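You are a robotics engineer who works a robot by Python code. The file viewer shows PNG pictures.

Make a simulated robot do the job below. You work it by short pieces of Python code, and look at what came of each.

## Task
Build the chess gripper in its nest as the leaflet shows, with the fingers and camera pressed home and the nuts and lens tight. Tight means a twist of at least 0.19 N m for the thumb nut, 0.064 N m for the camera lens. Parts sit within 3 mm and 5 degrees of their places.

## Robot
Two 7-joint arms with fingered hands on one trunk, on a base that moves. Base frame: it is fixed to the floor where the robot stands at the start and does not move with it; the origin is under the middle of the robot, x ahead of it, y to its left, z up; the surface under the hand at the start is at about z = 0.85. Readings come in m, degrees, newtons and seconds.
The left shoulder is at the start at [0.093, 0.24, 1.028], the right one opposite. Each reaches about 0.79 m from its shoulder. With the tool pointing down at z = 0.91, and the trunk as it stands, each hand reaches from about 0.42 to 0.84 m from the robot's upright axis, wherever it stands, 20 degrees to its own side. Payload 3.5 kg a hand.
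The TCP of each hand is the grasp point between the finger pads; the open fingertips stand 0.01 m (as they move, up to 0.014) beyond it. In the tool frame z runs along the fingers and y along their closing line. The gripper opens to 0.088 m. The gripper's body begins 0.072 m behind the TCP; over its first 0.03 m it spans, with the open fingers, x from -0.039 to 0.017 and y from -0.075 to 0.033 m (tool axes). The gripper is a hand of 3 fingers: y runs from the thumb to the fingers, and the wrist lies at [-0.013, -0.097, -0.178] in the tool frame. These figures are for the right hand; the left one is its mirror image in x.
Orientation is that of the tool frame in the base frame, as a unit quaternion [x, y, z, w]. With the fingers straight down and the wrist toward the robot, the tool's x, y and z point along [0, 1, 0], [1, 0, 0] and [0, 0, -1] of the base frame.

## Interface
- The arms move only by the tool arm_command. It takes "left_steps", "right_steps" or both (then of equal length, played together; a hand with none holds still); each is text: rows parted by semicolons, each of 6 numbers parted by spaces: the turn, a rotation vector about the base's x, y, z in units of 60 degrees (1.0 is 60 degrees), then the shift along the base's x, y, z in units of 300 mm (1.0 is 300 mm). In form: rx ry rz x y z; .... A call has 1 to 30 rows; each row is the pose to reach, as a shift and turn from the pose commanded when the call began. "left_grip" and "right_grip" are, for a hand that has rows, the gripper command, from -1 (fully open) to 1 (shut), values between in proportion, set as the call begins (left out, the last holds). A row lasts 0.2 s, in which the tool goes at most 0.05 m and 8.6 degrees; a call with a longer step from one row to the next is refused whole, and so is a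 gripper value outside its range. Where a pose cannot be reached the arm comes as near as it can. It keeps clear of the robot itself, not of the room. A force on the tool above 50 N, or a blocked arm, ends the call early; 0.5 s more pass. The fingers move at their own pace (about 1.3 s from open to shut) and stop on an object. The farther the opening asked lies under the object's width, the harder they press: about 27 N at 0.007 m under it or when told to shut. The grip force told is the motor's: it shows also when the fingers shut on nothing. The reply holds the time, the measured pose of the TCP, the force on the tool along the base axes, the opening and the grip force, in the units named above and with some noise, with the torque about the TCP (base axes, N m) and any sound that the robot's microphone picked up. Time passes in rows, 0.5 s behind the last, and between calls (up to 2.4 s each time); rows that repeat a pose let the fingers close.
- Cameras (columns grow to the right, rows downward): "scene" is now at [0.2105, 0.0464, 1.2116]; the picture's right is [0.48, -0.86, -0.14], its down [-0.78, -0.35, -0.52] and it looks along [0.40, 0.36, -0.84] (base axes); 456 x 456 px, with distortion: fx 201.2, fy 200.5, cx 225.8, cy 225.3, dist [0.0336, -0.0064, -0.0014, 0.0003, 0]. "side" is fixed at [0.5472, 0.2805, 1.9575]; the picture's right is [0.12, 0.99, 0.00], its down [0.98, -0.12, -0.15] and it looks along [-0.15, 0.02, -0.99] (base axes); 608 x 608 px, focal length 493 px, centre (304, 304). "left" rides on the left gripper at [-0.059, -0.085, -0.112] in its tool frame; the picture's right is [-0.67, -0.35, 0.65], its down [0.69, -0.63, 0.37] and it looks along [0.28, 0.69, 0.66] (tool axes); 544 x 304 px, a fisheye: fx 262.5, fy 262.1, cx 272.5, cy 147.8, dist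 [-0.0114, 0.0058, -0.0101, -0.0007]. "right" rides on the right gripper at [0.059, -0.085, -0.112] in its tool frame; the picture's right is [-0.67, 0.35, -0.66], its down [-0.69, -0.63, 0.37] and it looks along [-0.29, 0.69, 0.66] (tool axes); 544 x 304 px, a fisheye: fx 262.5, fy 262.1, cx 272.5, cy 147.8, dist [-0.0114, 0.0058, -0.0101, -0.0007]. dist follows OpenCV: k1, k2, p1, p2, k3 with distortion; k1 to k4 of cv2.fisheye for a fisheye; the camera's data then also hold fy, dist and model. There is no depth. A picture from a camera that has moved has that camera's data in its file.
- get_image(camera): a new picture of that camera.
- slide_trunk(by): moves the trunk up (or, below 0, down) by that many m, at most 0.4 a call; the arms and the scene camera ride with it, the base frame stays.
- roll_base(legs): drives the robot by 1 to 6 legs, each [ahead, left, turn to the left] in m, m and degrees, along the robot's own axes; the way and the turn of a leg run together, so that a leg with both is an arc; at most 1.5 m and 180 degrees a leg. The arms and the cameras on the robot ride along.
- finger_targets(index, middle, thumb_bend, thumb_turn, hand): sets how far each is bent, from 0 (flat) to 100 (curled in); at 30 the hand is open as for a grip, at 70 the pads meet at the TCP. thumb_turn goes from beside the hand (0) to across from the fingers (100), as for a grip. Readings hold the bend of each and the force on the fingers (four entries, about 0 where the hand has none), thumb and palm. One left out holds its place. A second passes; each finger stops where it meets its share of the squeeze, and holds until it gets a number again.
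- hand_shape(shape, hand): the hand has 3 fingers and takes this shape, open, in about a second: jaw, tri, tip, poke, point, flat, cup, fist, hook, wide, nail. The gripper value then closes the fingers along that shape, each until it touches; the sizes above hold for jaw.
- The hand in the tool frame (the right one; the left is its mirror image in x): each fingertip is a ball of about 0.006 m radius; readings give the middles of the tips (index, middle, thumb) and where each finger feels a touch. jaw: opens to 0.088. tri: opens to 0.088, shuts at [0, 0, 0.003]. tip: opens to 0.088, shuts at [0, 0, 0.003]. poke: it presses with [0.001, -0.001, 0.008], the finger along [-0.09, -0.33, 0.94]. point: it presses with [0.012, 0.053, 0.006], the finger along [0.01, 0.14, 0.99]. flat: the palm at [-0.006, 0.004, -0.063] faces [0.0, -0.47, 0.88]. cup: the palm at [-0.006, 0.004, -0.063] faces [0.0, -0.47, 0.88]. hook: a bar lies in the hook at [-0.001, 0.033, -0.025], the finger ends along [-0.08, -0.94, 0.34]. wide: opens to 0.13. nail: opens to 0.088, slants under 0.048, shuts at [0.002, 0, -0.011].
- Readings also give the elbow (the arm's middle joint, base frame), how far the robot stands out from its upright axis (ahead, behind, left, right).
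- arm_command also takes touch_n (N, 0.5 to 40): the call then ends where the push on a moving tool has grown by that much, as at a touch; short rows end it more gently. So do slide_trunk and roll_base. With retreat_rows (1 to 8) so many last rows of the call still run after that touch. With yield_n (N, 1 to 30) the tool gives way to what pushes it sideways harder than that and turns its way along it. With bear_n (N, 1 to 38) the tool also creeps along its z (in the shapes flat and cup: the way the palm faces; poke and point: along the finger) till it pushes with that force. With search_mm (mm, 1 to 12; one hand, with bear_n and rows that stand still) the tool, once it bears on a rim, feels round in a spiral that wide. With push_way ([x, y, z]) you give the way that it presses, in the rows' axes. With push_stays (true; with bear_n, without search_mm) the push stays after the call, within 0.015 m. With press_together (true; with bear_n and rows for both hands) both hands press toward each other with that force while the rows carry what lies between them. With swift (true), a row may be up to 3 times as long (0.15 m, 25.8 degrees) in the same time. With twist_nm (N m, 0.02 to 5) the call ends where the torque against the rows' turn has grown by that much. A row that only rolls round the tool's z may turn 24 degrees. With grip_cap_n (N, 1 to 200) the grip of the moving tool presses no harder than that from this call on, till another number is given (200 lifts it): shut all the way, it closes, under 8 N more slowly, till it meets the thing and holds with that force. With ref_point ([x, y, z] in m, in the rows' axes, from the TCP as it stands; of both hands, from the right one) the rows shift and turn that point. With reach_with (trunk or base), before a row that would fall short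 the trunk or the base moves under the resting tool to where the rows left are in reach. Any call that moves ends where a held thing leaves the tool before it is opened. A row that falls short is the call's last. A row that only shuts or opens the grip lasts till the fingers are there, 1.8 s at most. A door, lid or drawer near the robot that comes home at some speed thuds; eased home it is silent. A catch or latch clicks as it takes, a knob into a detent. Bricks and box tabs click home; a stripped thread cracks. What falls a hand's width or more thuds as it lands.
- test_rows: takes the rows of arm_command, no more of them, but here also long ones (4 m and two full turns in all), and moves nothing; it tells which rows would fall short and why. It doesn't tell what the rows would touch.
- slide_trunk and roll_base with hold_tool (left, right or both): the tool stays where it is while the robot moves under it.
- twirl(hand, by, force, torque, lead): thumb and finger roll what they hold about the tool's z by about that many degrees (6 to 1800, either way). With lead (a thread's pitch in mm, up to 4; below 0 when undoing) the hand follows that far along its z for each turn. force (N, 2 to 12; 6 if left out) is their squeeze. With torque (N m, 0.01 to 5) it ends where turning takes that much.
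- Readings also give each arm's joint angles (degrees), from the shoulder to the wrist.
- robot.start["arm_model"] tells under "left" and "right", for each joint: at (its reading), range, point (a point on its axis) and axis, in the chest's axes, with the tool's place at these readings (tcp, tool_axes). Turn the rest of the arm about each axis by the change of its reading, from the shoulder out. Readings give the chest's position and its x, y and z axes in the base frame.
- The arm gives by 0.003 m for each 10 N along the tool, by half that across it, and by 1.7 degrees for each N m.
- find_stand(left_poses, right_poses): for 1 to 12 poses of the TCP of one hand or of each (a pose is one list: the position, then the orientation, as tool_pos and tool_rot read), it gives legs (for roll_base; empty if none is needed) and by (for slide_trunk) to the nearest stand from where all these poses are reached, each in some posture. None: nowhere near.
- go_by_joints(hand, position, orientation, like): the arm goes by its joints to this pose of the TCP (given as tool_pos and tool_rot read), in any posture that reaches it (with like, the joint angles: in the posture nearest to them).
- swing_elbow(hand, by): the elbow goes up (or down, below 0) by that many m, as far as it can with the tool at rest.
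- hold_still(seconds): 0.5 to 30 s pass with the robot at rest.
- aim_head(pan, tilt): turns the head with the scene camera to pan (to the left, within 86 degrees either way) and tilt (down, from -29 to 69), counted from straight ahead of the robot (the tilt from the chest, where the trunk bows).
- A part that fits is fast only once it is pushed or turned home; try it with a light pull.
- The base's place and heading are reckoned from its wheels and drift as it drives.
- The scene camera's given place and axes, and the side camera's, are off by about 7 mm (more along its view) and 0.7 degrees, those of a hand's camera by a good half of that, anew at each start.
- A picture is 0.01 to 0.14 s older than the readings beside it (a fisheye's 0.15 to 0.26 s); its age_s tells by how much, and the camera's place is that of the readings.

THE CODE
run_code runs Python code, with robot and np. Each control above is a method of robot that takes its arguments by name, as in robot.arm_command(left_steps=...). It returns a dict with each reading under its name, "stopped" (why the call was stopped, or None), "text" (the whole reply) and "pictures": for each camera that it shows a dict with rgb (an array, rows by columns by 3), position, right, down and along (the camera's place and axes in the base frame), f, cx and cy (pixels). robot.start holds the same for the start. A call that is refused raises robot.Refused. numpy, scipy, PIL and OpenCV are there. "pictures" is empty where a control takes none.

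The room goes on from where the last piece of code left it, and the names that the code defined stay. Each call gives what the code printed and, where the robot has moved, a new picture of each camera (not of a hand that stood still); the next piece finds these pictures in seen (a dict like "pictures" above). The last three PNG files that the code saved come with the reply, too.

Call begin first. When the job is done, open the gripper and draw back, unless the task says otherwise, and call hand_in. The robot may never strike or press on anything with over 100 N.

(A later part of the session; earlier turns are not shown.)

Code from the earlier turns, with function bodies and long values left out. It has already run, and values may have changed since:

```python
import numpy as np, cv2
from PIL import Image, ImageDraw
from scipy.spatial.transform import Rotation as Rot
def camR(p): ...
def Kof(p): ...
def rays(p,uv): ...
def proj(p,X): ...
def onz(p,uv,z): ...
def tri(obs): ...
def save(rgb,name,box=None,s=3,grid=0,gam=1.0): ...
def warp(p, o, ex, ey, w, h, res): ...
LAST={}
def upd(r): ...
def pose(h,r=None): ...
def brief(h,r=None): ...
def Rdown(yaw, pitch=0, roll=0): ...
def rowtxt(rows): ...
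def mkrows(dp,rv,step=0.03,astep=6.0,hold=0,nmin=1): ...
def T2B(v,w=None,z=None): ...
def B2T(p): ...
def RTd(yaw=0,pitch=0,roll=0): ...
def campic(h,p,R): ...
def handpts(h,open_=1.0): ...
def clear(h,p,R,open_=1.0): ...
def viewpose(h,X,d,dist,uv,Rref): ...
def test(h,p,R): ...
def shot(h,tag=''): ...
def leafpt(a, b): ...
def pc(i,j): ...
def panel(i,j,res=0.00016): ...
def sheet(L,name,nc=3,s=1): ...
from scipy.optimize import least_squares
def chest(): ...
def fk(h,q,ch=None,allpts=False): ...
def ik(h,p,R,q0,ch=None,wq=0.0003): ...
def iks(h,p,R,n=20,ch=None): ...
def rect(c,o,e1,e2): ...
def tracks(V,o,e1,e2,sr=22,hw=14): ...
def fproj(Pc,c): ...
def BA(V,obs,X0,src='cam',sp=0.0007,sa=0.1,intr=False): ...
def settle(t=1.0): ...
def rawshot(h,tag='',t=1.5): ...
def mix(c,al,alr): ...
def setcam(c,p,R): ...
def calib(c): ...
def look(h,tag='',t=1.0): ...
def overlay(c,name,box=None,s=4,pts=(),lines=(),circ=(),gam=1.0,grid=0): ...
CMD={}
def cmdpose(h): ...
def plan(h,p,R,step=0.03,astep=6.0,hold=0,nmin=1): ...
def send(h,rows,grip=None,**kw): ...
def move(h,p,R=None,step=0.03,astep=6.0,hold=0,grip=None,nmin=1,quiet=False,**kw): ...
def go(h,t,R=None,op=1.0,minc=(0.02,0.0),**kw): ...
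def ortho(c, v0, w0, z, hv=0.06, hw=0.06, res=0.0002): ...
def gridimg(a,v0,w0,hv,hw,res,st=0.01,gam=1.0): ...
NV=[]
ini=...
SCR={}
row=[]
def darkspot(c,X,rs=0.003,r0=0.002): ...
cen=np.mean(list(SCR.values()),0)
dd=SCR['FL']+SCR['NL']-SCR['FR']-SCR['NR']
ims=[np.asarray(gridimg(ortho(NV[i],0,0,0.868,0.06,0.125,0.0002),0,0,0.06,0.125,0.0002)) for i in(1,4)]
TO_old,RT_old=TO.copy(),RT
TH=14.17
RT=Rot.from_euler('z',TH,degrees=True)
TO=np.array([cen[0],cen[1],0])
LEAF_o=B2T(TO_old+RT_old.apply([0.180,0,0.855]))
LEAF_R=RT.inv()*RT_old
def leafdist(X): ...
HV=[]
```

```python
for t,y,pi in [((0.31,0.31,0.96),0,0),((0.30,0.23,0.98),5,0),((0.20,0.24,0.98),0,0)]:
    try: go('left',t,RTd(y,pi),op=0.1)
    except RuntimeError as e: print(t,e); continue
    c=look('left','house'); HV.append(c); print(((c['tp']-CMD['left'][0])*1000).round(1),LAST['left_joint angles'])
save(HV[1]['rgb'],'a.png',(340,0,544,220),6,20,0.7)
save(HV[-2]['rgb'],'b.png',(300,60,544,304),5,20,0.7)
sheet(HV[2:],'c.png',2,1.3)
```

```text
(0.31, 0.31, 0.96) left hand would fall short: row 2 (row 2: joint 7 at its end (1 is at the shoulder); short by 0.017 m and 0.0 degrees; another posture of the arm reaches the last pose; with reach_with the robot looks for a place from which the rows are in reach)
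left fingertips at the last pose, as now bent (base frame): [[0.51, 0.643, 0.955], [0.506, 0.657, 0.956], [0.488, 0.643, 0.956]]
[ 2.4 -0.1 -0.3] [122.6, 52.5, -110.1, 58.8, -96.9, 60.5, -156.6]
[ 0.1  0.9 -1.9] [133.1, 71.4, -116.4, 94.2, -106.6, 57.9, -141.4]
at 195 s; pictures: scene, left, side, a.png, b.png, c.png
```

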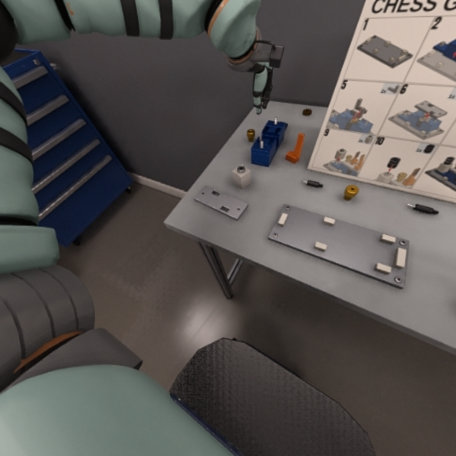

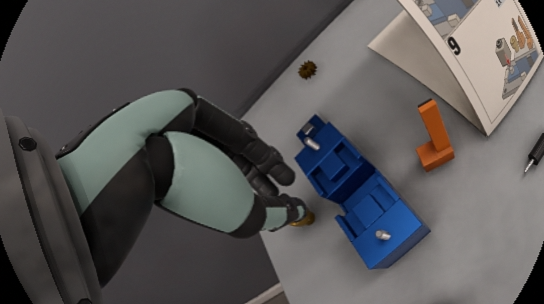

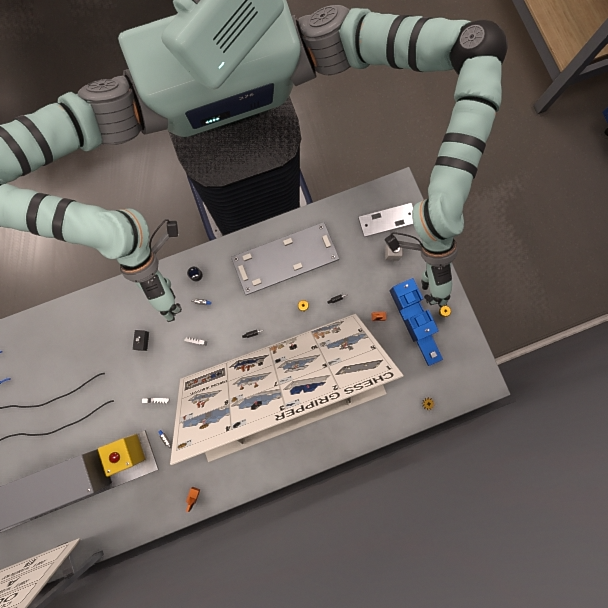

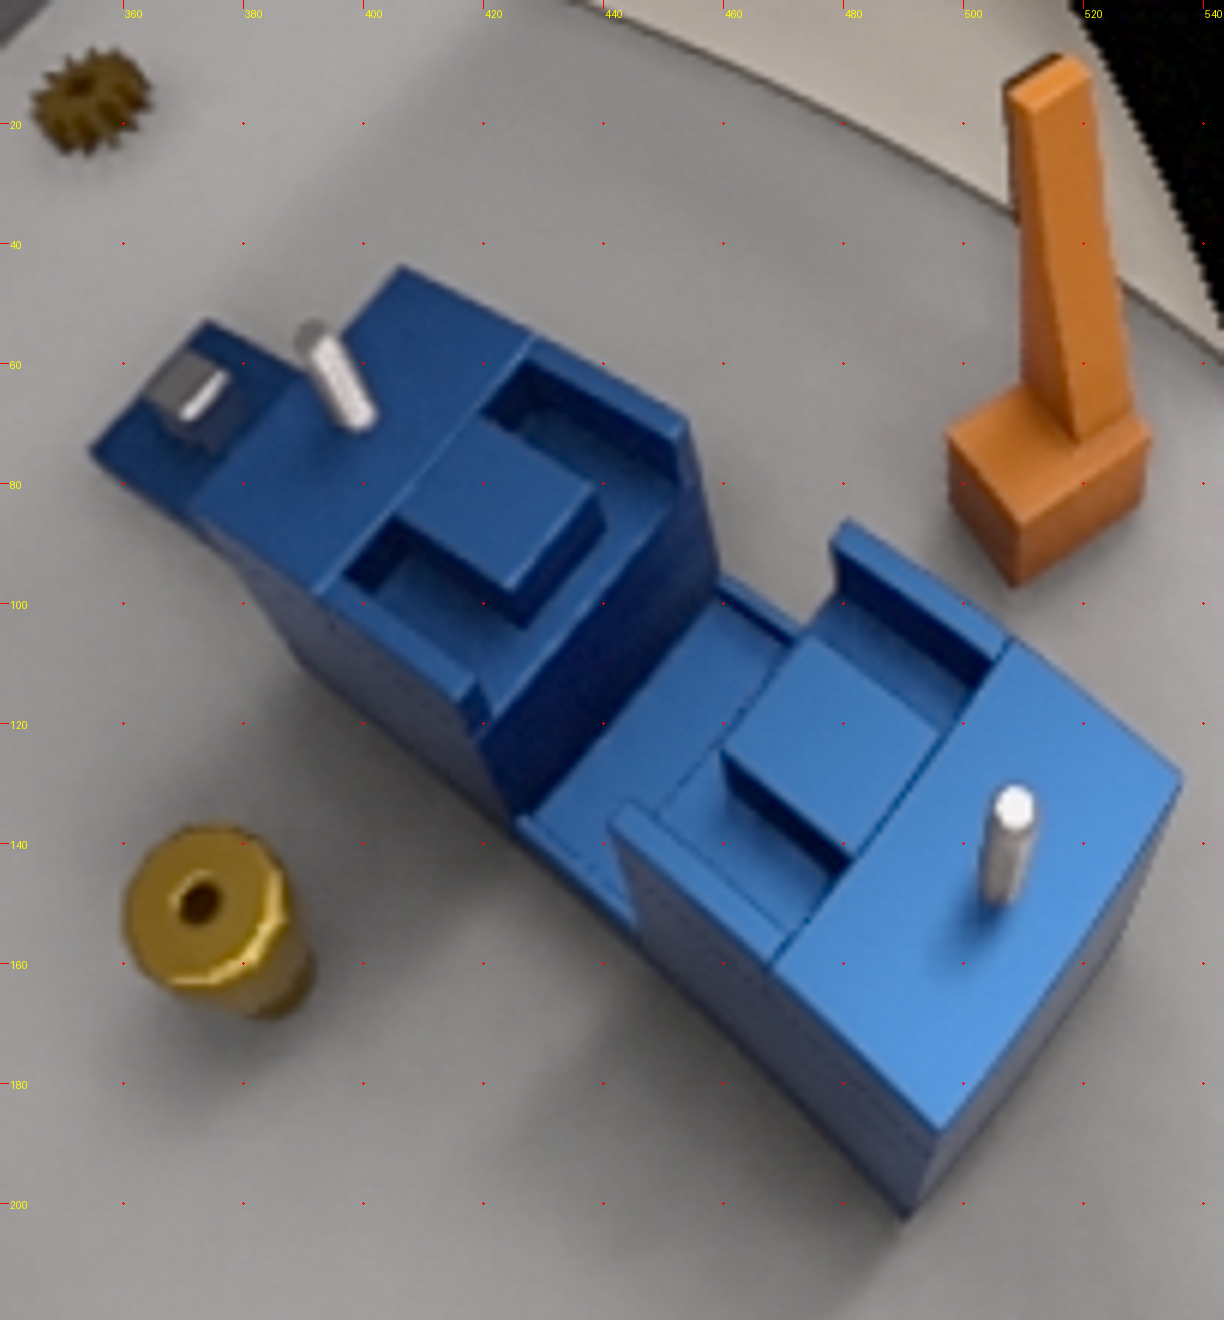

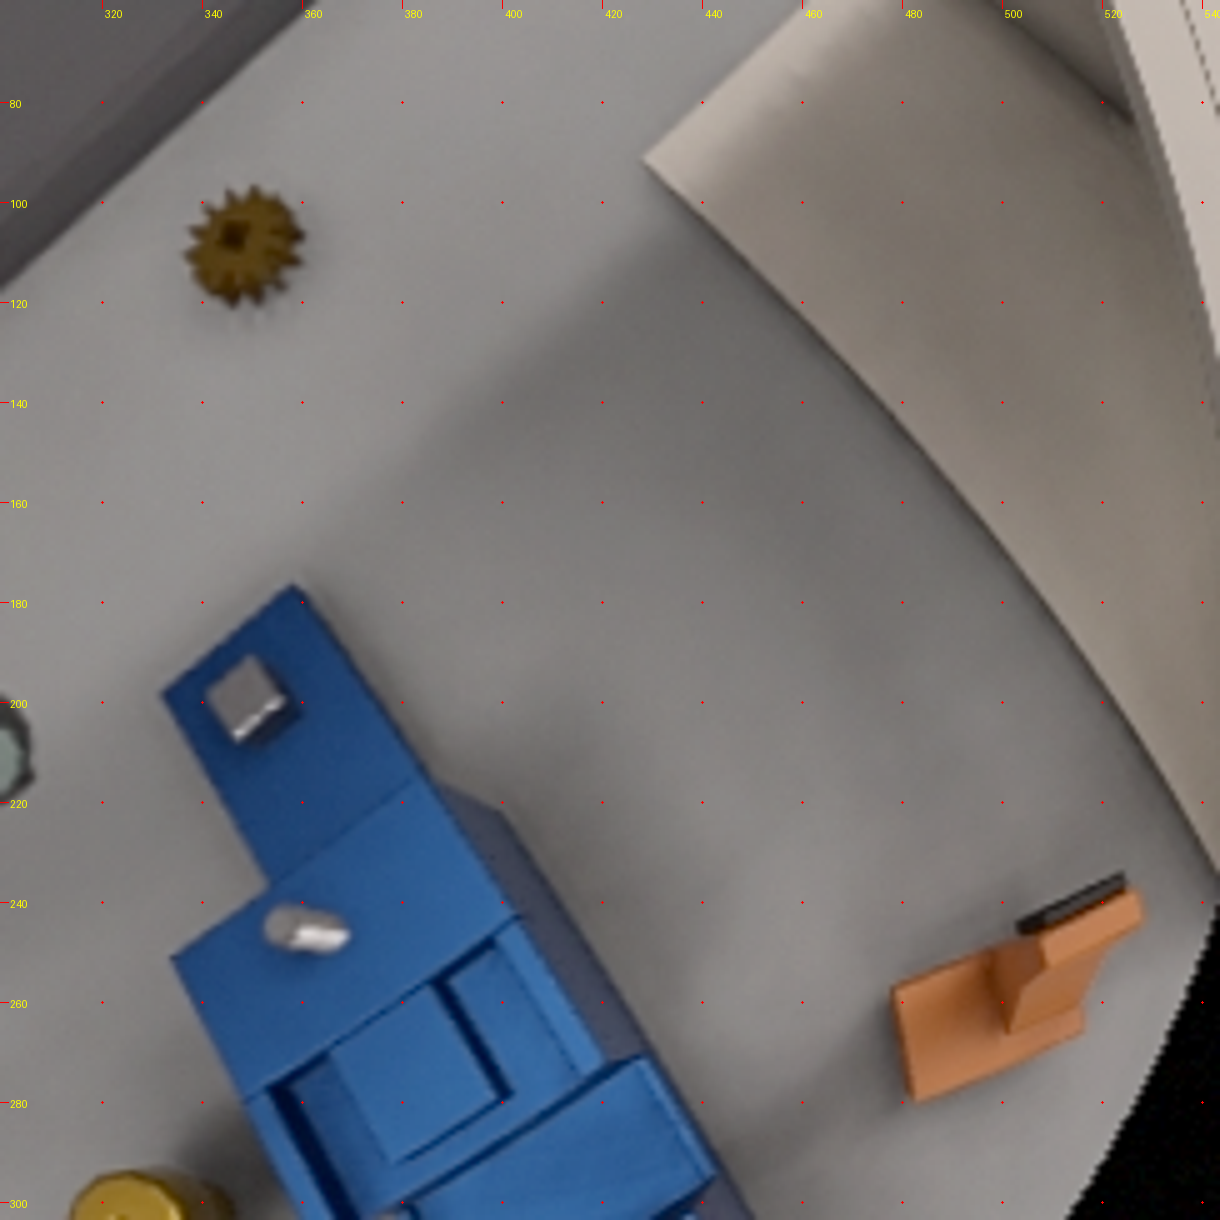

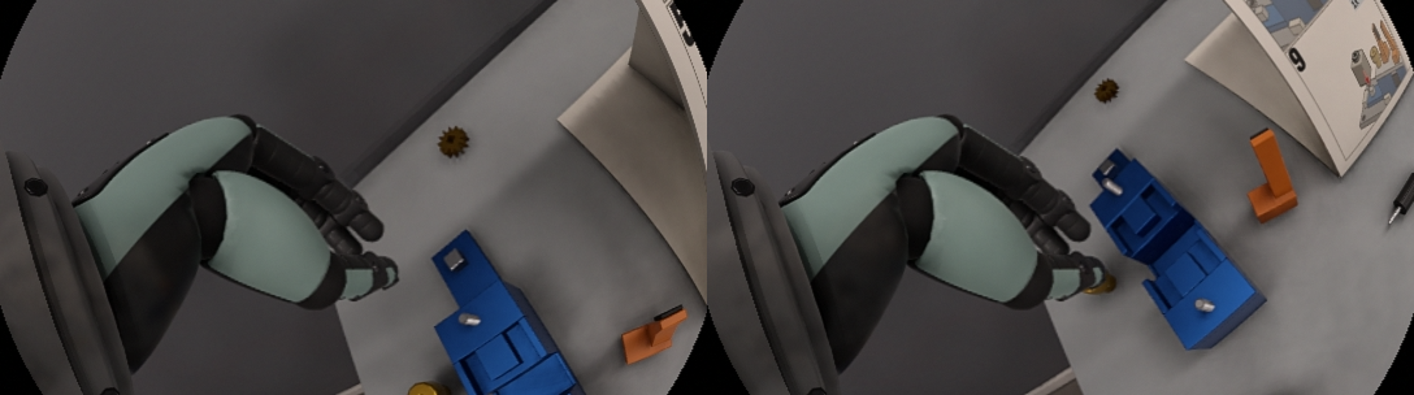

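```python
lib5 = r'''
from scipy.ndimage import map_coordinates
def prism(poly,z0,z1,poly1=None):
    poly=np.asarray(poly,float); p1=poly if poly1 is None else np.asarray(poly1,float)
    return np.vstack([np.c_[poly,np.full(len(poly),z0)],np.c_[p1,np.full(len(poly),z1)]])
def rectp(x0,x1,y0,y1):
    x0,x1=min(x0,x1),max(x0,x1); y0,y1=min(y0,y1),max(y0,y1)
    return [(x0,y0),(x1,y0),(x1,y1),(x0,y1)]
def box(x0,x1,y0,y1,z0,z1): return prism(rectp(x0,x1,y0,y1),z0,z1)
def circp(x,y,r,n=24,a0=0):
    a=np.arange(n)*2*np.pi/n+a0; return np.c_[x+r*np.cos(a),y+r*np.sin(a)]
def cyl(x,y,r,z0,z1,r1=None,n=24): return prism(circp(x,y,r,n),z0,z1,None if r1 is None else circp(x,y,r1,n))
def planes(S):
    n=len(S)//2; i=np.arange(n); j=(i+1)%n
    N=np.cross(S[j]-S[i],S[i+n]-S[i]); N=np.vstack([N,[0,0,-1],[0,0,1]]); N/=np.linalg.norm(N,axis=1)[:,None]
    return N,(N*np.vstack([S[:n],S[0],S[n]])).sum(1)
def inside(PL,X):
    o=np.zeros(len(X),bool)
    for N,d in PL: o|=(X@N.T-d<1e-6).all(1)
    return o
def hidden(PL,X,C,eps=0.25):
    D=C-X; L=np.linalg.norm(D,axis=1); D=D/L[:,None]; o=np.zeros(len(X),bool)
    for N,d in PL:
        a=D@N.T; b=d-0.02-X@N.T; t=b/np.where(np.abs(a)<1e-9,1e-9,a)
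        t0=np.maximum(np.where(a<=-1e-9,t,-1e9).max(1),eps); t1=np.minimum(np.where(a>-1e-9,t,1e9).min(1),L)
        o|=t1>t0
    return o
def samples(sol,C,occ=(),ds=1.5):
    # part frame, mm.  returns vertex index pairs and fraction
    PL=[planes(S) for S in sol]; A=[];B=[];T=[];F=[]; off=0
    for S,(N,d) in zip(sol,PL):
        n=len(S)//2
        for i in range(n):
            j=(i+1)%n
            for a,b,f1,f2 in((i,j,i,n),(i+n,j+n,i,n+1),(i,i+n,i,(i-1)%n)):
                v=C-(S[a]+S[b])/2; s1,s2=N[f1]@v>0,N[f2]@v>0; crease=N[f1]@N[f2]<0.85
                if not((crease and(s1 or s2)) or s1!=s2): continue
                L=np.linalg.norm(S[b]-S[a]); m=max(1,int(L/ds))
                for t in (np.arange(m)+.5)/m: A.append(off+a);B.append(off+b);T.append(t);F.append(crease)
        off+=len(S)
    A,B,T,F=map(np.array,(A,B,T,F)); Vx=np.vstack(sol); X=Vx[A]*(1-T[:,None])+Vx[B]*T[:,None]
    E=Vx[B]-Vx[A]; E/=np.linalg.norm(E,axis=1)[:,None]; u=np.cross(E,[0.31,0.57,0.76]); u/=np.linalg.norm(u,axis=1)[:,None]; w=np.cross(E,u)
    oc=np.mean([inside(PL,X+0.1*(np.cos(a)*u+np.sin(a)*w)) for a in np.arange(16)*np.pi/8+0.07],0)
    ok=(~F|(oc<0.41)|(oc>0.6))&(oc<0.9)&~hidden(PL+[planes(S) for S in occ],X,C)
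    return A[ok],B[ok],T[ok]
def frameT(v,w,z,yaw=0,rx=0,ry=0):
    # mm / deg in the nest frame -> (origin m, Rot) in base
    return T2B(v*1e-3,w*1e-3,z*1e-3),RT*Rot.from_euler('z',yaw,degrees=True)*Rot.from_euler('xy',[rx,ry],degrees=True)
def frP(P,c=None): return frameT(P['v'],P['w'],P['z'],P.get('yaw',0),P.get('rx',0),P.get('ry',0))
def handmask(c,X):
    # True where the view's own hand hides the point
    h=c['cam']
    if 'tips' not in c: return np.zeros(len(X),bool)
    s=1 if h=='right' else -1; t=c['tips']; C=c['tR'].inv().apply(c['position']-c['tp']); Y=c['tR'].inv().apply(X-c['tp'])
    caps=[]
    for k,x in((0,0.010),(1,-0.012)):
        kn=np.array([s*x,0.028,-0.072]); mid=(kn+t[k])/2; L=np.linalg.norm(t[k]-kn); e=(t[k]-kn)/L; nn=np.cross(e,[1,0,0]); nn*=np.sign(nn[1])
        mid=mid+nn*np.sqrt(max(0.0,0.044**2-(L/2)**2))*0.8
        caps+=[(t[k],t[k]*0.6+mid*0.4,0.0075),(t[k]*0.6+mid*0.4,mid,0.010),(mid,kn,0.012)]
    tb=np.array([0,-0.025,-0.075]); caps+=[(t[2],t[2]*0.75+tb*0.25+[0,-0.004,0],0.009),(t[2]*0.75+tb*0.25+[0,-0.004,0],t[2]*0.55+tb*0.45+[0,-0.004,0],0.012),(t[2]*0.55+tb*0.45+[0,-0.004,0],tb,0.018),(tb,np.array([0,0,-0.1]),0.03)]
    D=Y-C; L=np.linalg.norm(D,axis=1); D/=L[:,None]; o=np.zeros(len(X),bool)
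    for a,b,r in caps:
        for f in np.linspace(0,1,7):
            q=a+(b-a)*f-C; al=D@q; o|=(al<L+r*0.5)&(q@q-al**2<r*r)
    return o
def vis(model,P,c,fr=frP,occ=None,ds=1.5,mask=True):
    sol=model(P); o,R=fr(P,c); C=R.inv().apply(c['position']-o)*1000
    A,B,T=samples(sol,C,occ(P) if occ else (),ds); Vx=np.vstack(sol)
    X=o+R.apply(Vx[A]*(1-T[:,None])+Vx[B]*T[:,None])*1e-3; uv=proj(c,X); H,W=c['rgb'].shape[:2]
    ok=(uv[:,0]>3)&(uv[:,0]<W-4)&(uv[:,1]>3)&(uv[:,1]<H-4)
    if c.get('model')=='fisheye': ok&=np.hypot(uv[:,0]-272,uv[:,1]-148)<272
    if mask and c.get('cam') in('left','right'): ok&=~handmask(c,X)
    for poly in c.get('excl',()):
        ok&=np.array([cv2.pointPolygonTest(np.array(poly,np.float32),(float(a),float(b)),False)<0 for a,b in uv],bool)
    return A[ok],B[ok],T[ok]
def mpts(model,P,c,S,fr):
    A,B,T=S; Vx=np.vstack(model(P)); o,R=fr(P,c)
    return o+R.apply(Vx[A]*(1-T[:,None])+Vx[B]*T[:,None])*1e-3, R.apply(Vx[B]-Vx[A])
def fit(model,P,views,free,fr=frP,occ=None,radii=(3,2.5,2,1.5,1.5),ds=1.2,prior={},camsd=0.0,gmin=0.012,verbose=True):
    P=dict(P); P0=dict(P); nv=len(views); dc=np.zeros((nv,3)); nf=len(free)
    imgs=[cv2.GaussianBlur((np.asarray(c['rgb'],np.float32)/255)**0.75,(0,0),0.5) for c in views]
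    for rad in radii:
        M=[]
        for k,(c,im) in enumerate(zip(views,imgs)):
            S=vis(model,P,c,fr,occ,ds)
            if len(S[0])==0: continue
            X,E=mpts(model,P,c,S,fr); X=X-dc[k]*1e-3; E/=np.linalg.norm(E,axis=1)[:,None]
            uv=proj(c,X); t=proj(c,X+E*1e-4)-uv; ln=np.linalg.norm(t,axis=1); t/=ln[:,None]+1e-12; n=np.c_[-t[:,1],t[:,0]]
            ss=np.arange(-rad-0.5,rad+0.51,0.125)
            prof=0
            for a in(-0.8,0,0.8):
                Q=uv[:,None]+n[:,None]*ss[None,:,None]+t[:,None]*a
                prof=prof+cv2.remap(im,Q[...,0].astype(np.float32),Q[...,1].astype(np.float32),cv2.INTER_CUBIC)/3
            g=np.linalg.norm(prof[:,8:]-prof[:,:-8],axis=2)/1.7; s2=ss[4:-4]
            pk=np.zeros_like(g,bool); pk[:,1:-1]=(g[:,1:-1]>=g[:,:-2])&(g[:,1:-1]>g[:,2:])
            sc=pk*g**0.7*np.exp(-(s2/(rad*0.9))**2); j=sc.argmax(1); gm=g[np.arange(len(j)),j]
            ok=(sc.max(1)>0)&(gm>gmin)
            wt=np.sqrt(np.minimum(gm/0.05,1)*np.minimum(ln/(1e-4*c['f']/np.linalg.norm(X-c['position'],axis=1)),1))
            M.append((k,tuple(s[ok] for s in S),(uv+n*s2[j][:,None])[ok],n[ok],wt[ok]))
        def res(x,raw=False):
            Q=dict(P); Q.update(zip(free,x[:nf])); d=x[nf:].reshape(nv,3) if camsd else dc; r=[]
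            for k,S,tg,n,wt in M:
                if len(tg): r.append(((proj(views[k],mpts(model,Q,views[k],S,fr)[0]-d[k]*1e-3)-tg)*n).sum(1)*(1 if raw else wt))
            r=np.concatenate(r)
            if raw: return r
            sg=0.25*rad; r=r/np.sqrt(1+(r/sg)**2)**0.75/0.6
            return np.r_[r,[(Q[k]-P0[k])/prior.get(k,5) for k in free],(d.ravel()/camsd if camsd else [])]
        x=np.r_[[P[k] for k in free],dc.ravel() if camsd else []]
        s=least_squares(res,x,diff_step=None,x_scale=1.0,max_nfev=8); x=s.x
        P.update(zip(free,map(float,x[:nf])))
        if camsd: dc=x[nf:].reshape(nv,3)
    sd=np.sqrt(np.diag(np.linalg.pinv(s.jac.T@s.jac))); r=res(x,True)
    if verbose:
        print('fit n',len(r),'med px %.2f'%np.median(np.abs(r)),'inl %.2f'%np.mean(np.abs(r)<0.6),' '.join('%s=%.2f(%.2f)'%(k,P[k],e) for k,e in zip(free,sd)))
        if camsd: print(' cam shifts',RT.inv().apply(dc).round(1).tolist())
    P['_dc']=dc; return P
def draw(c,items,size=600,margin=14,gam=0.7,box_=None,dc=None,side=False):
    # items: (model,P[,fr[,occ]])
    U=[]
    for it in items:
        model,P=it[:2]; fr=it[2] if len(it)>2 else frP; occ=it[3] if len(it)>3 else None
        S=vis(model,P,c,fr,occ,0.8)
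        U.append(proj(c,mpts(model,P,c,S,fr)[0]-(0 if dc is None else dc*1e-3)) if len(S[0]) else np.zeros((0,2)))
    if box_ is None:
        u=U[0] if len(U[0]) else np.array([[272,152]]); ce=(u.min(0)+u.max(0))/2; hw=int((u.max(0)-u.min(0)).max()/2+margin); ce=ce.astype(int); box_=(ce[0]-hw,ce[1]-hw,ce[0]+hw,ce[1]+hw)
    s=size/(box_[2]-box_[0]); a=(255*(np.asarray(c['rgb'])/255.)**gam).astype(np.uint8)
    im=Image.fromarray(a).crop(box_).resize((size,int(round((box_[3]-box_[1])*s))),Image.BICUBIC); raw=np.asarray(im).copy(); d=ImageDraw.Draw(im)
    for u,col in zip(U,[(0,255,0),(255,0,255),(255,255,0),(0,255,255),(255,0,0)]*3):
        for x,y in (u-box_[:2]+.5)*s: d.rectangle([x-.5,y-.5,x+.5,y+.5],fill=col)
    d.text((2,2),str(tuple(int(b) for b in box_)),fill=(255,255,0))
    return np.vstack([raw,np.asarray(im)]) if side else np.asarray(im)
def show(views,items,name='a.png',size=500,nc=3,**kw):
    dcs=items[0][1].get('_dc'); dcs=dcs if dcs is not None and len(dcs)==len(views) else [None]*len(views)
    sheet([draw(c,items,size,dc=d,**kw) for c,d in zip(views,dcs)],name,min(nc,len(views)))
def pick(box_,s,X,Y): return np.array([box_[0]+X/s-.5,box_[1]+Y/s-.5])
def fitpts(P,free,ob,fr=frP,prior=30):
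    # ob: (view, fn(P)->part point mm, uv)
    def res(x):
        Q=dict(P); Q.update(zip(free,x)); r=[]
        for c,fn,uv in ob:
            o,R=fr(Q,c); r.append(proj(c,o+R.apply(np.array(fn(Q) if callable(fn) else fn,float))*1e-3)[0]-uv)
        return np.r_[np.concatenate(r),(x-x0)/prior]
    x0=np.array([P[k] for k in free],float); s=least_squares(res,x0,loss='soft_l1'); Q=dict(P); Q.update(zip(free,map(float,s.x)))
    print('pts',np.abs(s.fun[:-len(free)]).max().round(1),' '.join('%s=%.1f'%(k,Q[k]) for k in free)); return Q
'''
open('lib5.py','w').write(lib5); exec(lib5)
b1=(340,0); b2=(300,60)
O=[(HV[1],lambda P,s=s,t=t,k=k,z=z:(s*P['W'],t*P[k],P['H']*z),pick(b1,6,X,Y)) for s,t,k,z,X,Y in [(1,1,'L',1,402,266),(-1,1,'L',1,189,509),(1,-1,'L',1,1183,777),(-1,-1,'L',1,937,1131),(-1,-1,'L',0,906,1222),(-1,1,'L',0,297,660),(1,1,'G',1,688,419),(-1,1,'G',1,459,695),(1,-1,'G',1,848,519),(-1,-1,'G',1,610,820),(1,1,'C',1,535,337),(-1,1,'C',1,316,591),(1,-1,'C',1,1012,637),(-1,-1,'C',1,768,969)]]
O+=[(HV[1],lambda P,s=s,t=t:(s*P['IW'],t*P['IG'],P['H']),pick(b1,6,X,Y)) for s,t,X,Y in[(1,1,595,488),(-1,1,510,588),(1,-1,805,636),(-1,-1,722,751)]]
O+=[(HV[1],lambda P:(0,P['S'],P['H']),pick(b1,6,357,418)),(HV[1],lambda P:(0,P['S'],P['SH']),pick(b1,6,313,335)),(HV[1],lambda P:(0,-P['S'],P['H']),pick(b1,6,1000,890)),(HV[1],lambda P:(0,-P['S'],P['SH']),pick(b1,6,1014,805)),
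 (HV[1],lambda P:(P['PW'],P['PL'],P['PH']),pick(b1,6,208,320)),(HV[1],lambda P:(-P['PW'],P['PL'],P['PH']),pick(b1,6,89,451)),(HV[1],lambda P:(P['W'],P['G'],P['LH']),pick(b1,6,722,573)),(HV[1],lambda P:(-P['W'],P['G'],P['LH']),pick(b1,6,517,822)),(HV[1],lambda P:(-P['IW'],P['IG'],P['CH']),pick(b1,6,522,628)),(HV[1],lambda P:(0,P['PY'],P['PZ']),pick(b1,6,188,385)),
 (HV[2],lambda P:(-P['W'],P['L'],P['H']),pick(b2,5,170,958)),(HV[2],lambda P:(P['PW'],P['PL'],P['PH']),pick(b2,5,294,584)),(HV[2],lambda P:(-P['PW'],P['PL'],P['PH']),pick(b2,5,160,693)),(HV[2],lambda P:(0,P['S'],P['SH']),pick(b2,5,283,927)),(HV[2],lambda P:(0,P['PY'],P['PZ']),pick(b2,5,246,697)),(HV[2],lambda P:(-P['W'],P['C'],P['H']),pick(b2,5,247,1100)),(HV[2],lambda P:(P['W'],P['C'],P['H']),pick(b2,5,520,915))]
HP=dict(v=200,w=230,z=850,yaw=-80,W=23.5,L=64,H=42,G=12,C=38,IW=10,IG=17,S=52,SH=58,PW=17,PL=125,PH=8,LH=12,CH=34,PY=107,PZ=18)
HP=fitpts(HP,list(HP),O)
```

```text
pts 1.5 v=220.4 w=225.2 z=850.3 yaw=-87.6 W=24.8 L=64.9 H=45.9 G=12.7 C=38.4 IW=9.0 IG=17.5 S=53.1 SH=64.2 PW=17.7 PL=127.6 PH=4.8 LH=9.5 CH=36.5 PY=108.9 PZ=16.6
at 195 s; pictures: none, as the robot has not moved
```

```python
def m_house(P):
    W,L,H,G,C=P['W'],P['L'],P['H'],P['G'],P['C']; S=[]
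    for t in(1,-1):
        S+=[box(-W,W,t*C,t*L,0,H),box(-W,W,t*G,t*C,0,P['CH']),box(-P['IW'],P['IW'],t*P['IG'],t*C,P['CH'],H)]
        S+=[box(s*P['WI'],s*W,t*G,t*C,P['CH'],H) for s in(1,-1)]
        S+=[cyl(0,t*P['S'],P['SR'],H,P['SH'],n=16),box(t*P['LW'],t*W,-G,G,P['FH'],P['LH'])]
    S+=[box(-W,W,-G,G,0,P['FH']),box(-P['PW'],P['PW'],L,P['PL'],0,P['PH']),box(-P['PS'],P['PS'],P['PY']-P['PS'],P['PY']+P['PS'],P['PH'],P['PZ'])]
    return S
HP.update(WI=20.5,SR=2.5,LW=21.5,FH=6,PS=6)
HP=fit(m_house,HP,HV,[k for k in HP if k[0]!='_'],camsd=0.5,radii=(2.5,2,1.5,1.5,1.2))
show(HV,[(m_house,HP)],size=700,nc=2)
```

```text
fit n 4806 med px 0.18 inl 0.90 v=220.10(0.36) w=225.05(0.25) z=848.79(0.72) yaw=-87.49(0.02) W=24.88(0.08) L=64.95(0.20) H=48.18(0.24) G=12.49(0.06) C=38.26(0.13) IW=9.22(0.05) IG=17.26(0.09) S=53.32(0.17) SH=66.06(0.31) PW=17.64(0.08) PL=126.91(0.43) PH=7.99(0.30) LH=13.32(0.30) CH=37.72(0.24) PY=108.32(0.38) PZ=19.09(0.34) WI=20.78(0.07) SR=2.56(0.05) LW=22.17(0.12) FH=9.01(0.27) PS=5.93(0.08)
 cam shifts [[-0.0, 0.6, 0.4], [0.1, -0.3, 0.3], [-0.2, 0.1, -0.6], [0.1, -0.4, 0.0]]
at 195 s; pictures: a.png
```

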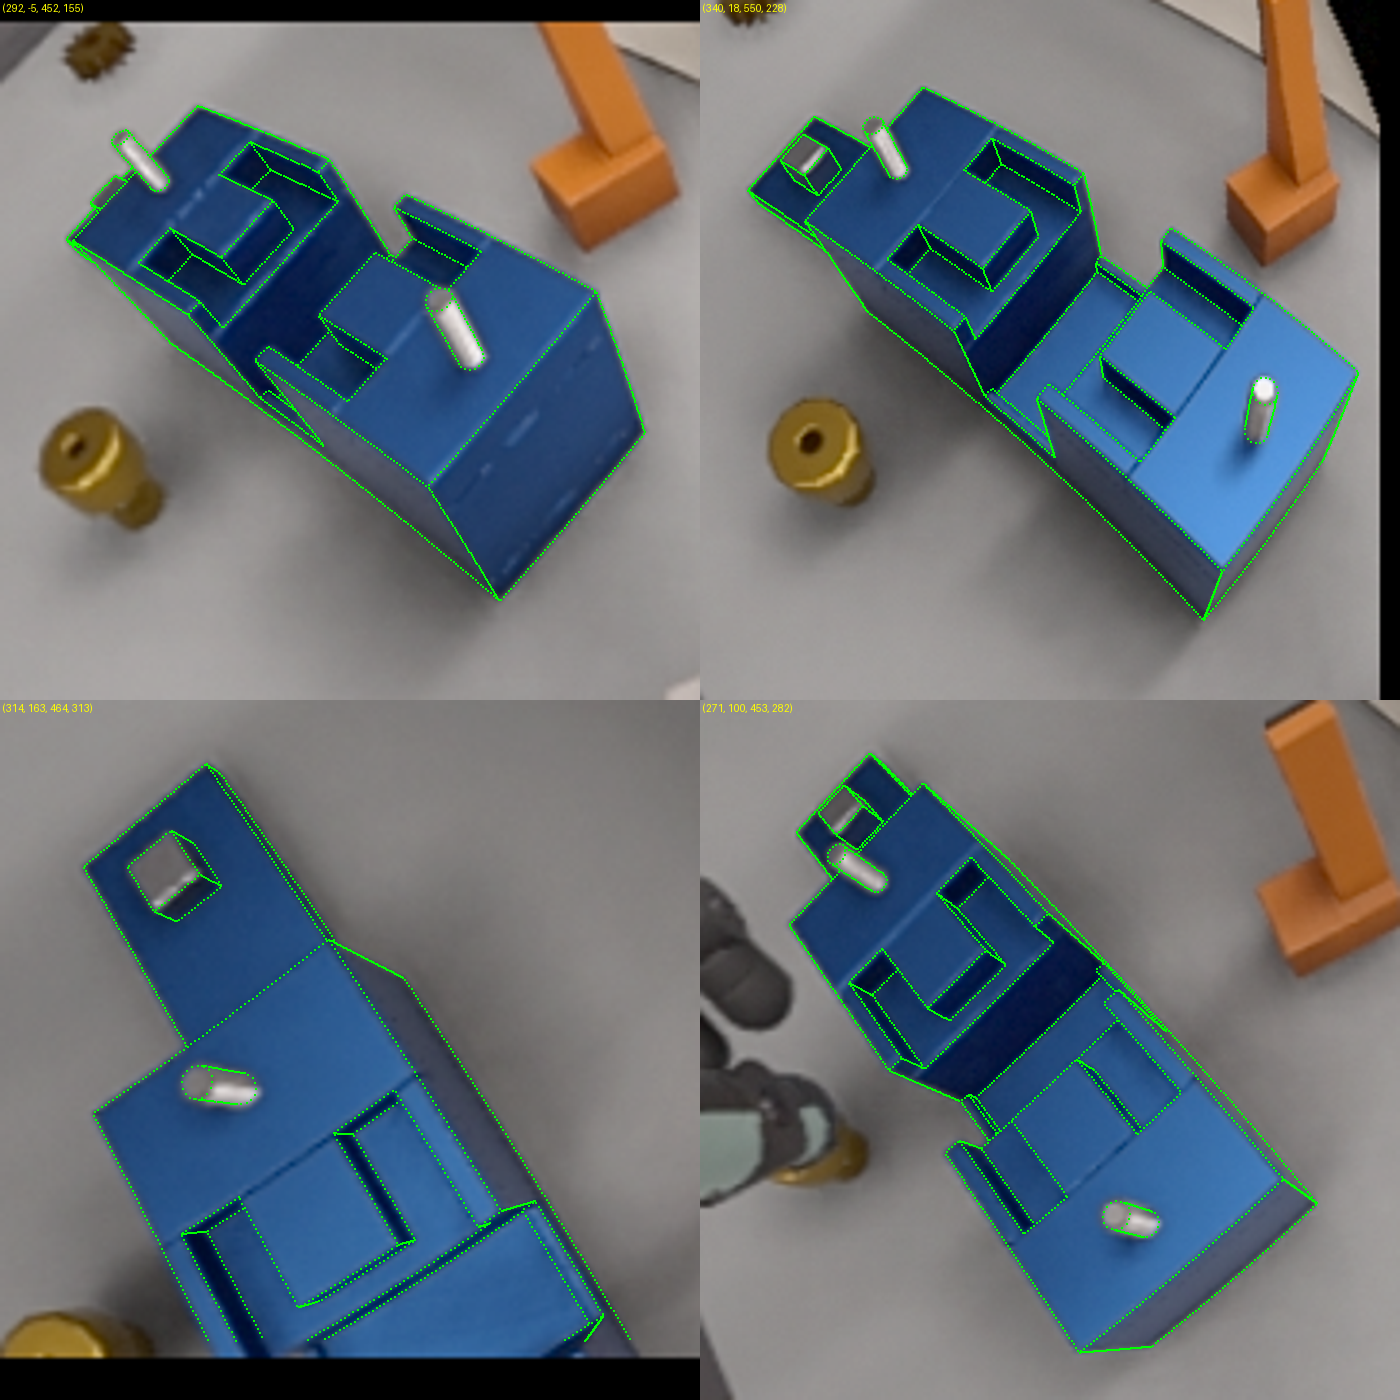

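```python
def m_nest(P):
    z0,z1=P['T'],P['B']; S=[box(-P['X'],P['X'],-P['Y'],P['Y'],0,z0)]
    for s in(1,-1):
        for y in(P['y1'],P['y2']): S.append(box(s*P['xi'],s*P['xo'],y-P['bl'],y+P['bl'],z0,z1))
    S.append(box(-P['wl'],P['wl'],P['li'],P['lo'],z0,z1)); S.append(box(-P['wr'],P['wr'],P['ri'],P['ro'],z0,z1))
    return S
NP=dict(v=0,w=0,z=850,yaw=0,X=47,Y=114.5,T=8,B=20,y1=20,y2=-80,xi=26,xo=37,bl=10,wl=14,wr=17.5,li=98,lo=109,ri=-96.5,ro=-108)
NP=fit(m_nest,NP,NV,[k for k in NP if k not in('z',)],camsd=0.5,radii=(3,2.5,2,1.5,1.2))
show([NV[1],NV[2],NV[4],NV[5]],[(m_nest,NP)],size=700,nc=2)
```

```text
fit n 6234 med px 0.22 inl 0.81 v=1.24(0.22) w=0.61(0.21) yaw=0.14(0.01) X=48.59(0.09) Y=118.05(0.19) T=3.69(0.29) B=15.06(0.27) y1=19.47(0.06) y2=-83.16(0.14) xi=26.81(0.05) xo=37.69(0.07) bl=9.78(0.03) wl=13.98(0.08) wr=18.05(0.08) li=99.39(0.17) lo=110.33(0.19) ri=-99.49(0.17) ro=-110.43(0.18)
 cam shifts [[0.2, 1.9, 0.1], [-0.4, 1.5, -1.6], [0.1, -0.2, -1.9], [0.8, -1.9, 0.7], [-0.9, -2.6, -0.6], [0.2, 1.3, -1.4]]
at 195 s; pictures: a.png
```

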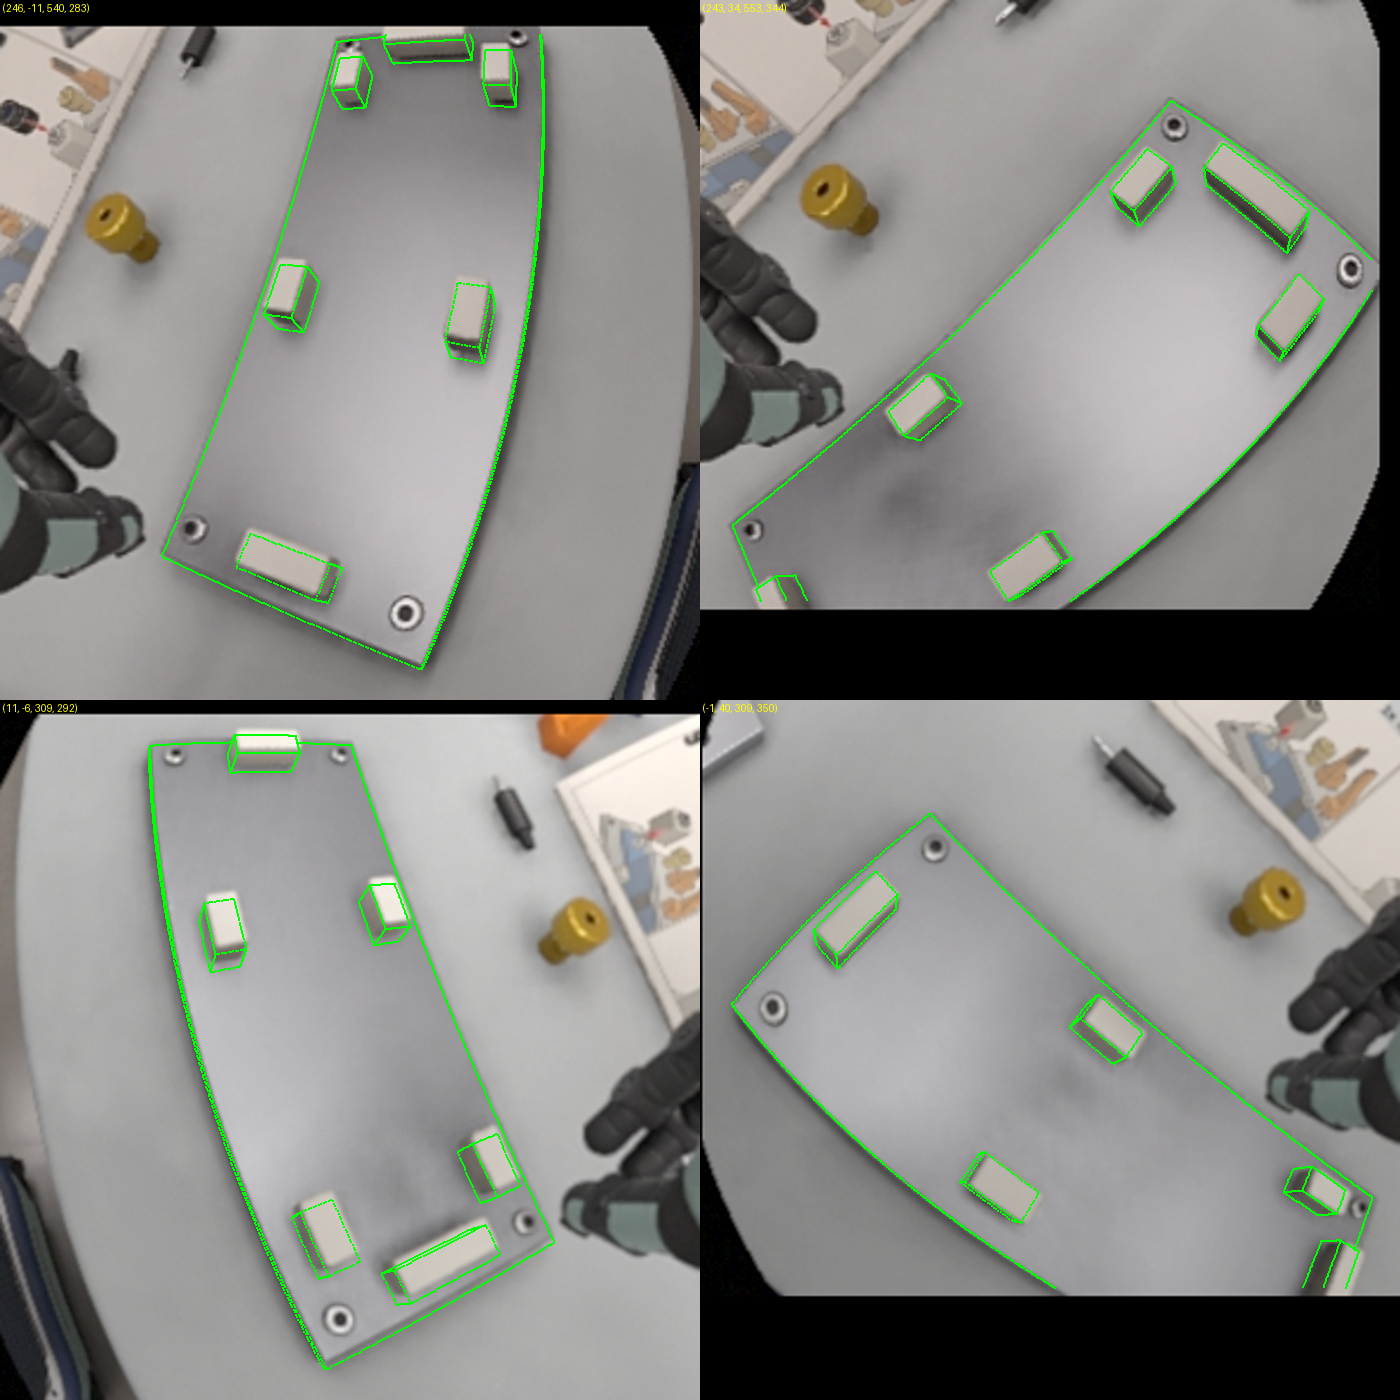

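```python
NP=dict(v=0,w=0,z=850,yaw=0,X=47,Y=114.5,T=8,B=20,y1=20.5,y2=-81,xi=26,xo=37,bl=9.6,wl=14,wr=17.5,li=97,lo=108,ri=-97,ro=-108)
NP=fit(m_nest,NP,NV,[k for k in NP if k not in('z','T')],radii=(2,2,1.5))
NP=fit(m_nest,NP,NV,[k for k in NP if k not in('z','T','_dc','B')],radii=(1.5,1.2,1.2),camsd=0.3)
show([NV[1],NV[2],NV[4],NV[5]],[(m_nest,NP)],size=700,nc=2)
```

```text
fit n 5577 med px 0.39 inl 0.67 v=0.25(0.02) w=0.95(0.04) yaw=0.16(0.01) X=47.87(0.02) Y=115.25(0.04) B=19.46(0.06) y1=18.89(0.06) y2=-81.75(0.09) xi=26.25(0.04) xo=36.99(0.04) bl=9.41(0.04) wl=13.71(0.07) wr=17.63(0.09) li=97.18(0.07) lo=108.00(0.13) ri=-98.67(0.06) ro=-109.46(0.10)
fit n 5498 med px 0.25 inl 0.80 v=0.27(0.13) w=0.89(0.13) yaw=0.11(0.01) X=47.99(0.04) Y=115.75(0.08) y1=18.91(0.06) y2=-81.82(0.09) xi=26.09(0.04) xo=36.95(0.04) bl=9.56(0.03) wl=13.73(0.08) wr=17.78(0.08) li=97.49(0.09) lo=107.99(0.12) ri=-98.15(0.10) ro=-108.81(0.13)
 cam shifts [[-0.1, 0.3, 1.0], [0.1, -0.2, -0.5], [-0.3, 0.4, -0.4], [0.3, -0.3, -0.5], [0.1, -0.7, 0.2], [-0.1, 0.4, -0.1]]
at 195 s; pictures: a.png
```

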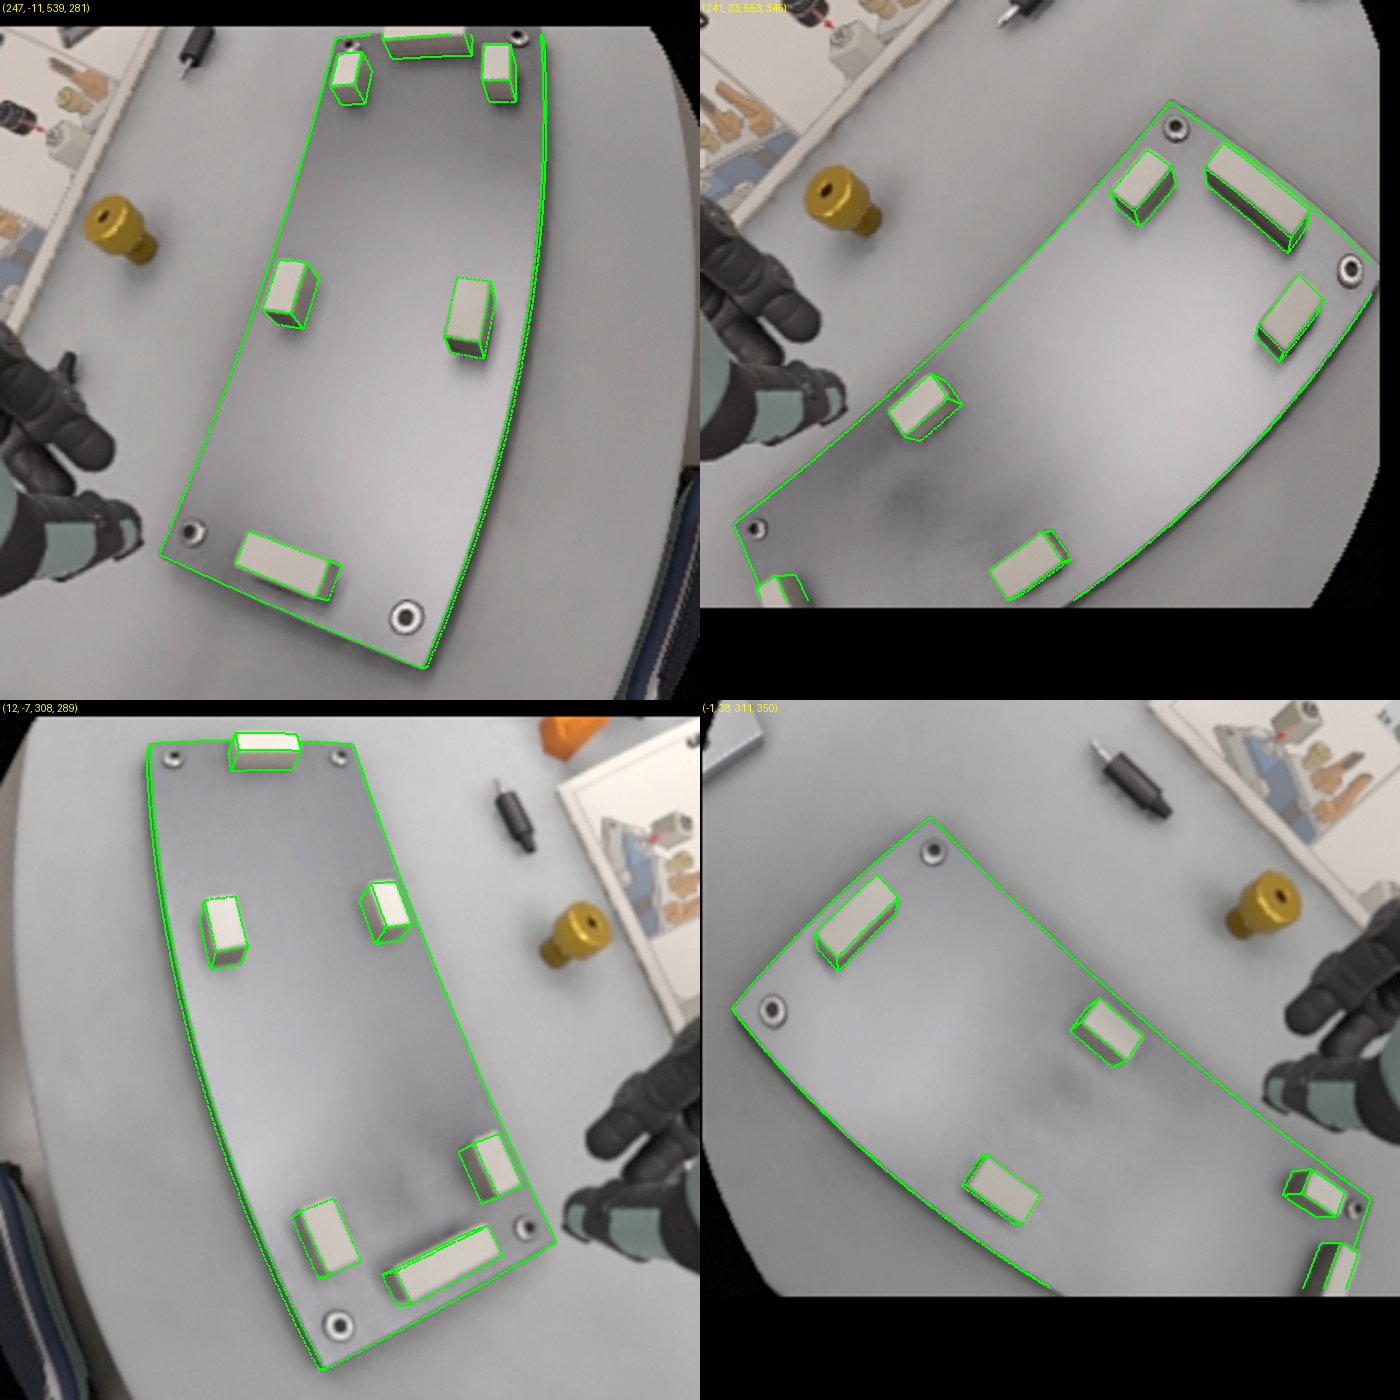

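```python
def chain(h,poses,q0,n=4):
    q=np.array(q0,float); out=[]
    for (pa,Ra),(pb,Rb) in zip(poses[:-1],poses[1:]):
        rv=(Rb*Ra.inv()).as_rotvec()
        for s in np.linspace(0,1,n+1)[1:]:
            q,e,ea,m=ik(h,pa+(pb-pa)*s,Rot.from_rotvec(rv*s)*Ra,q); 
        out.append((q.round(0).tolist(),round(e*1000,1),round(m),B2T(fk(h,q,None,True)[2][3]).round(2).tolist()))
    return out
PS=[(T2B(0.245,0.226,0.98),RTd(-87.5)),(T2B(0.245,0.226,0.885),RTd(-87.5)),(T2B(0.245,0.226,0.99),RTd(-87.5)),(T2B(0.05,0.2,0.99),RTd(-60)),(T2B(0.0,0.0,0.96),RTd(0)),(T2B(0.0,-0.005,0.893),RTd(0))]
for q,m in iks('left',*PS[0],n=25):
    print(q.round(0),round(m))
    for o in chain('left',PS,q): print('     ',o)
```

```text
at 195 s; pictures: none, as the robot has not moved
```

```python
for p,R in PS[:2]: print(test('left',p,R)[:400])
def P7(p,R): return list(map(float,p))+list(map(float,R.as_quat()))
print(robot.find_stand(left_poses=[P7(*x) for x in PS])['text'])
for p,R in PS[:2]:
    print([ (np.round(o[0]),round(o[1]*1000),round(o[2])) for o in [ik('left',p,R,q) for q in ([98,56,-63,60,122,-70,8],[100,30,-63,30,122,-70,8],[120,60,-92,60,-73,48,147])]])
```

```text
left hand would fall short: row 3, 4, 5, 6, 7, 8 (row 3: joint 7 at its end (1 is at the shoulder); short by 0.007 m and 13.0 degrees; the last pose is in reach with the trunk moved by -0.05 m; with reach_with the robot looks for a place from which the rows are in reach)
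left fingertips at the last pose, as now bent (base frame): [[0.454, 0.537, 0.975], [0.468, 0.541, 0.976], [0.453, 0.558, 0.976]
left hand would fall short: row 3, 4, 5, 6, 7, 8 (row 3: joint 7 at its end (1 is at the shoulder); short by 0.015 m and 12.0 degrees; another posture of the arm reaches the last pose; with reach_with the robot looks for a place from which the rows are in reach)
left fingertips at the last pose, as now bent (base frame): [[0.454, 0.537, 0.88], [0.468, 0.541, 0.881], [0.453, 0.558, 0.881]]
legs: [[0.15, 0.0, 0.0]]
by: 0.0
[(array([ 107.,   38.,  -58.,   11.,  153., -120.,  -43.]), 4, 1), (array([ 107.,   38.,  -54.,   11.,  150., -121.,  -43.]), 4, 1), (array([111.,  39., -97.,  11., -69., 116.,  55.]), 4, 1)]
[(array([  98.,   35.,  -52.,   12.,  144., -112.,  -53.]), 1, 0), (array([  98.,   35.,  -49.,   12.,  141., -112.,  -52.]), 1, 0), (array([102.,  37., -97.,  12., -63., 107.,  54.]), 1, 0)]
at 195 s; pictures: scene, side
```

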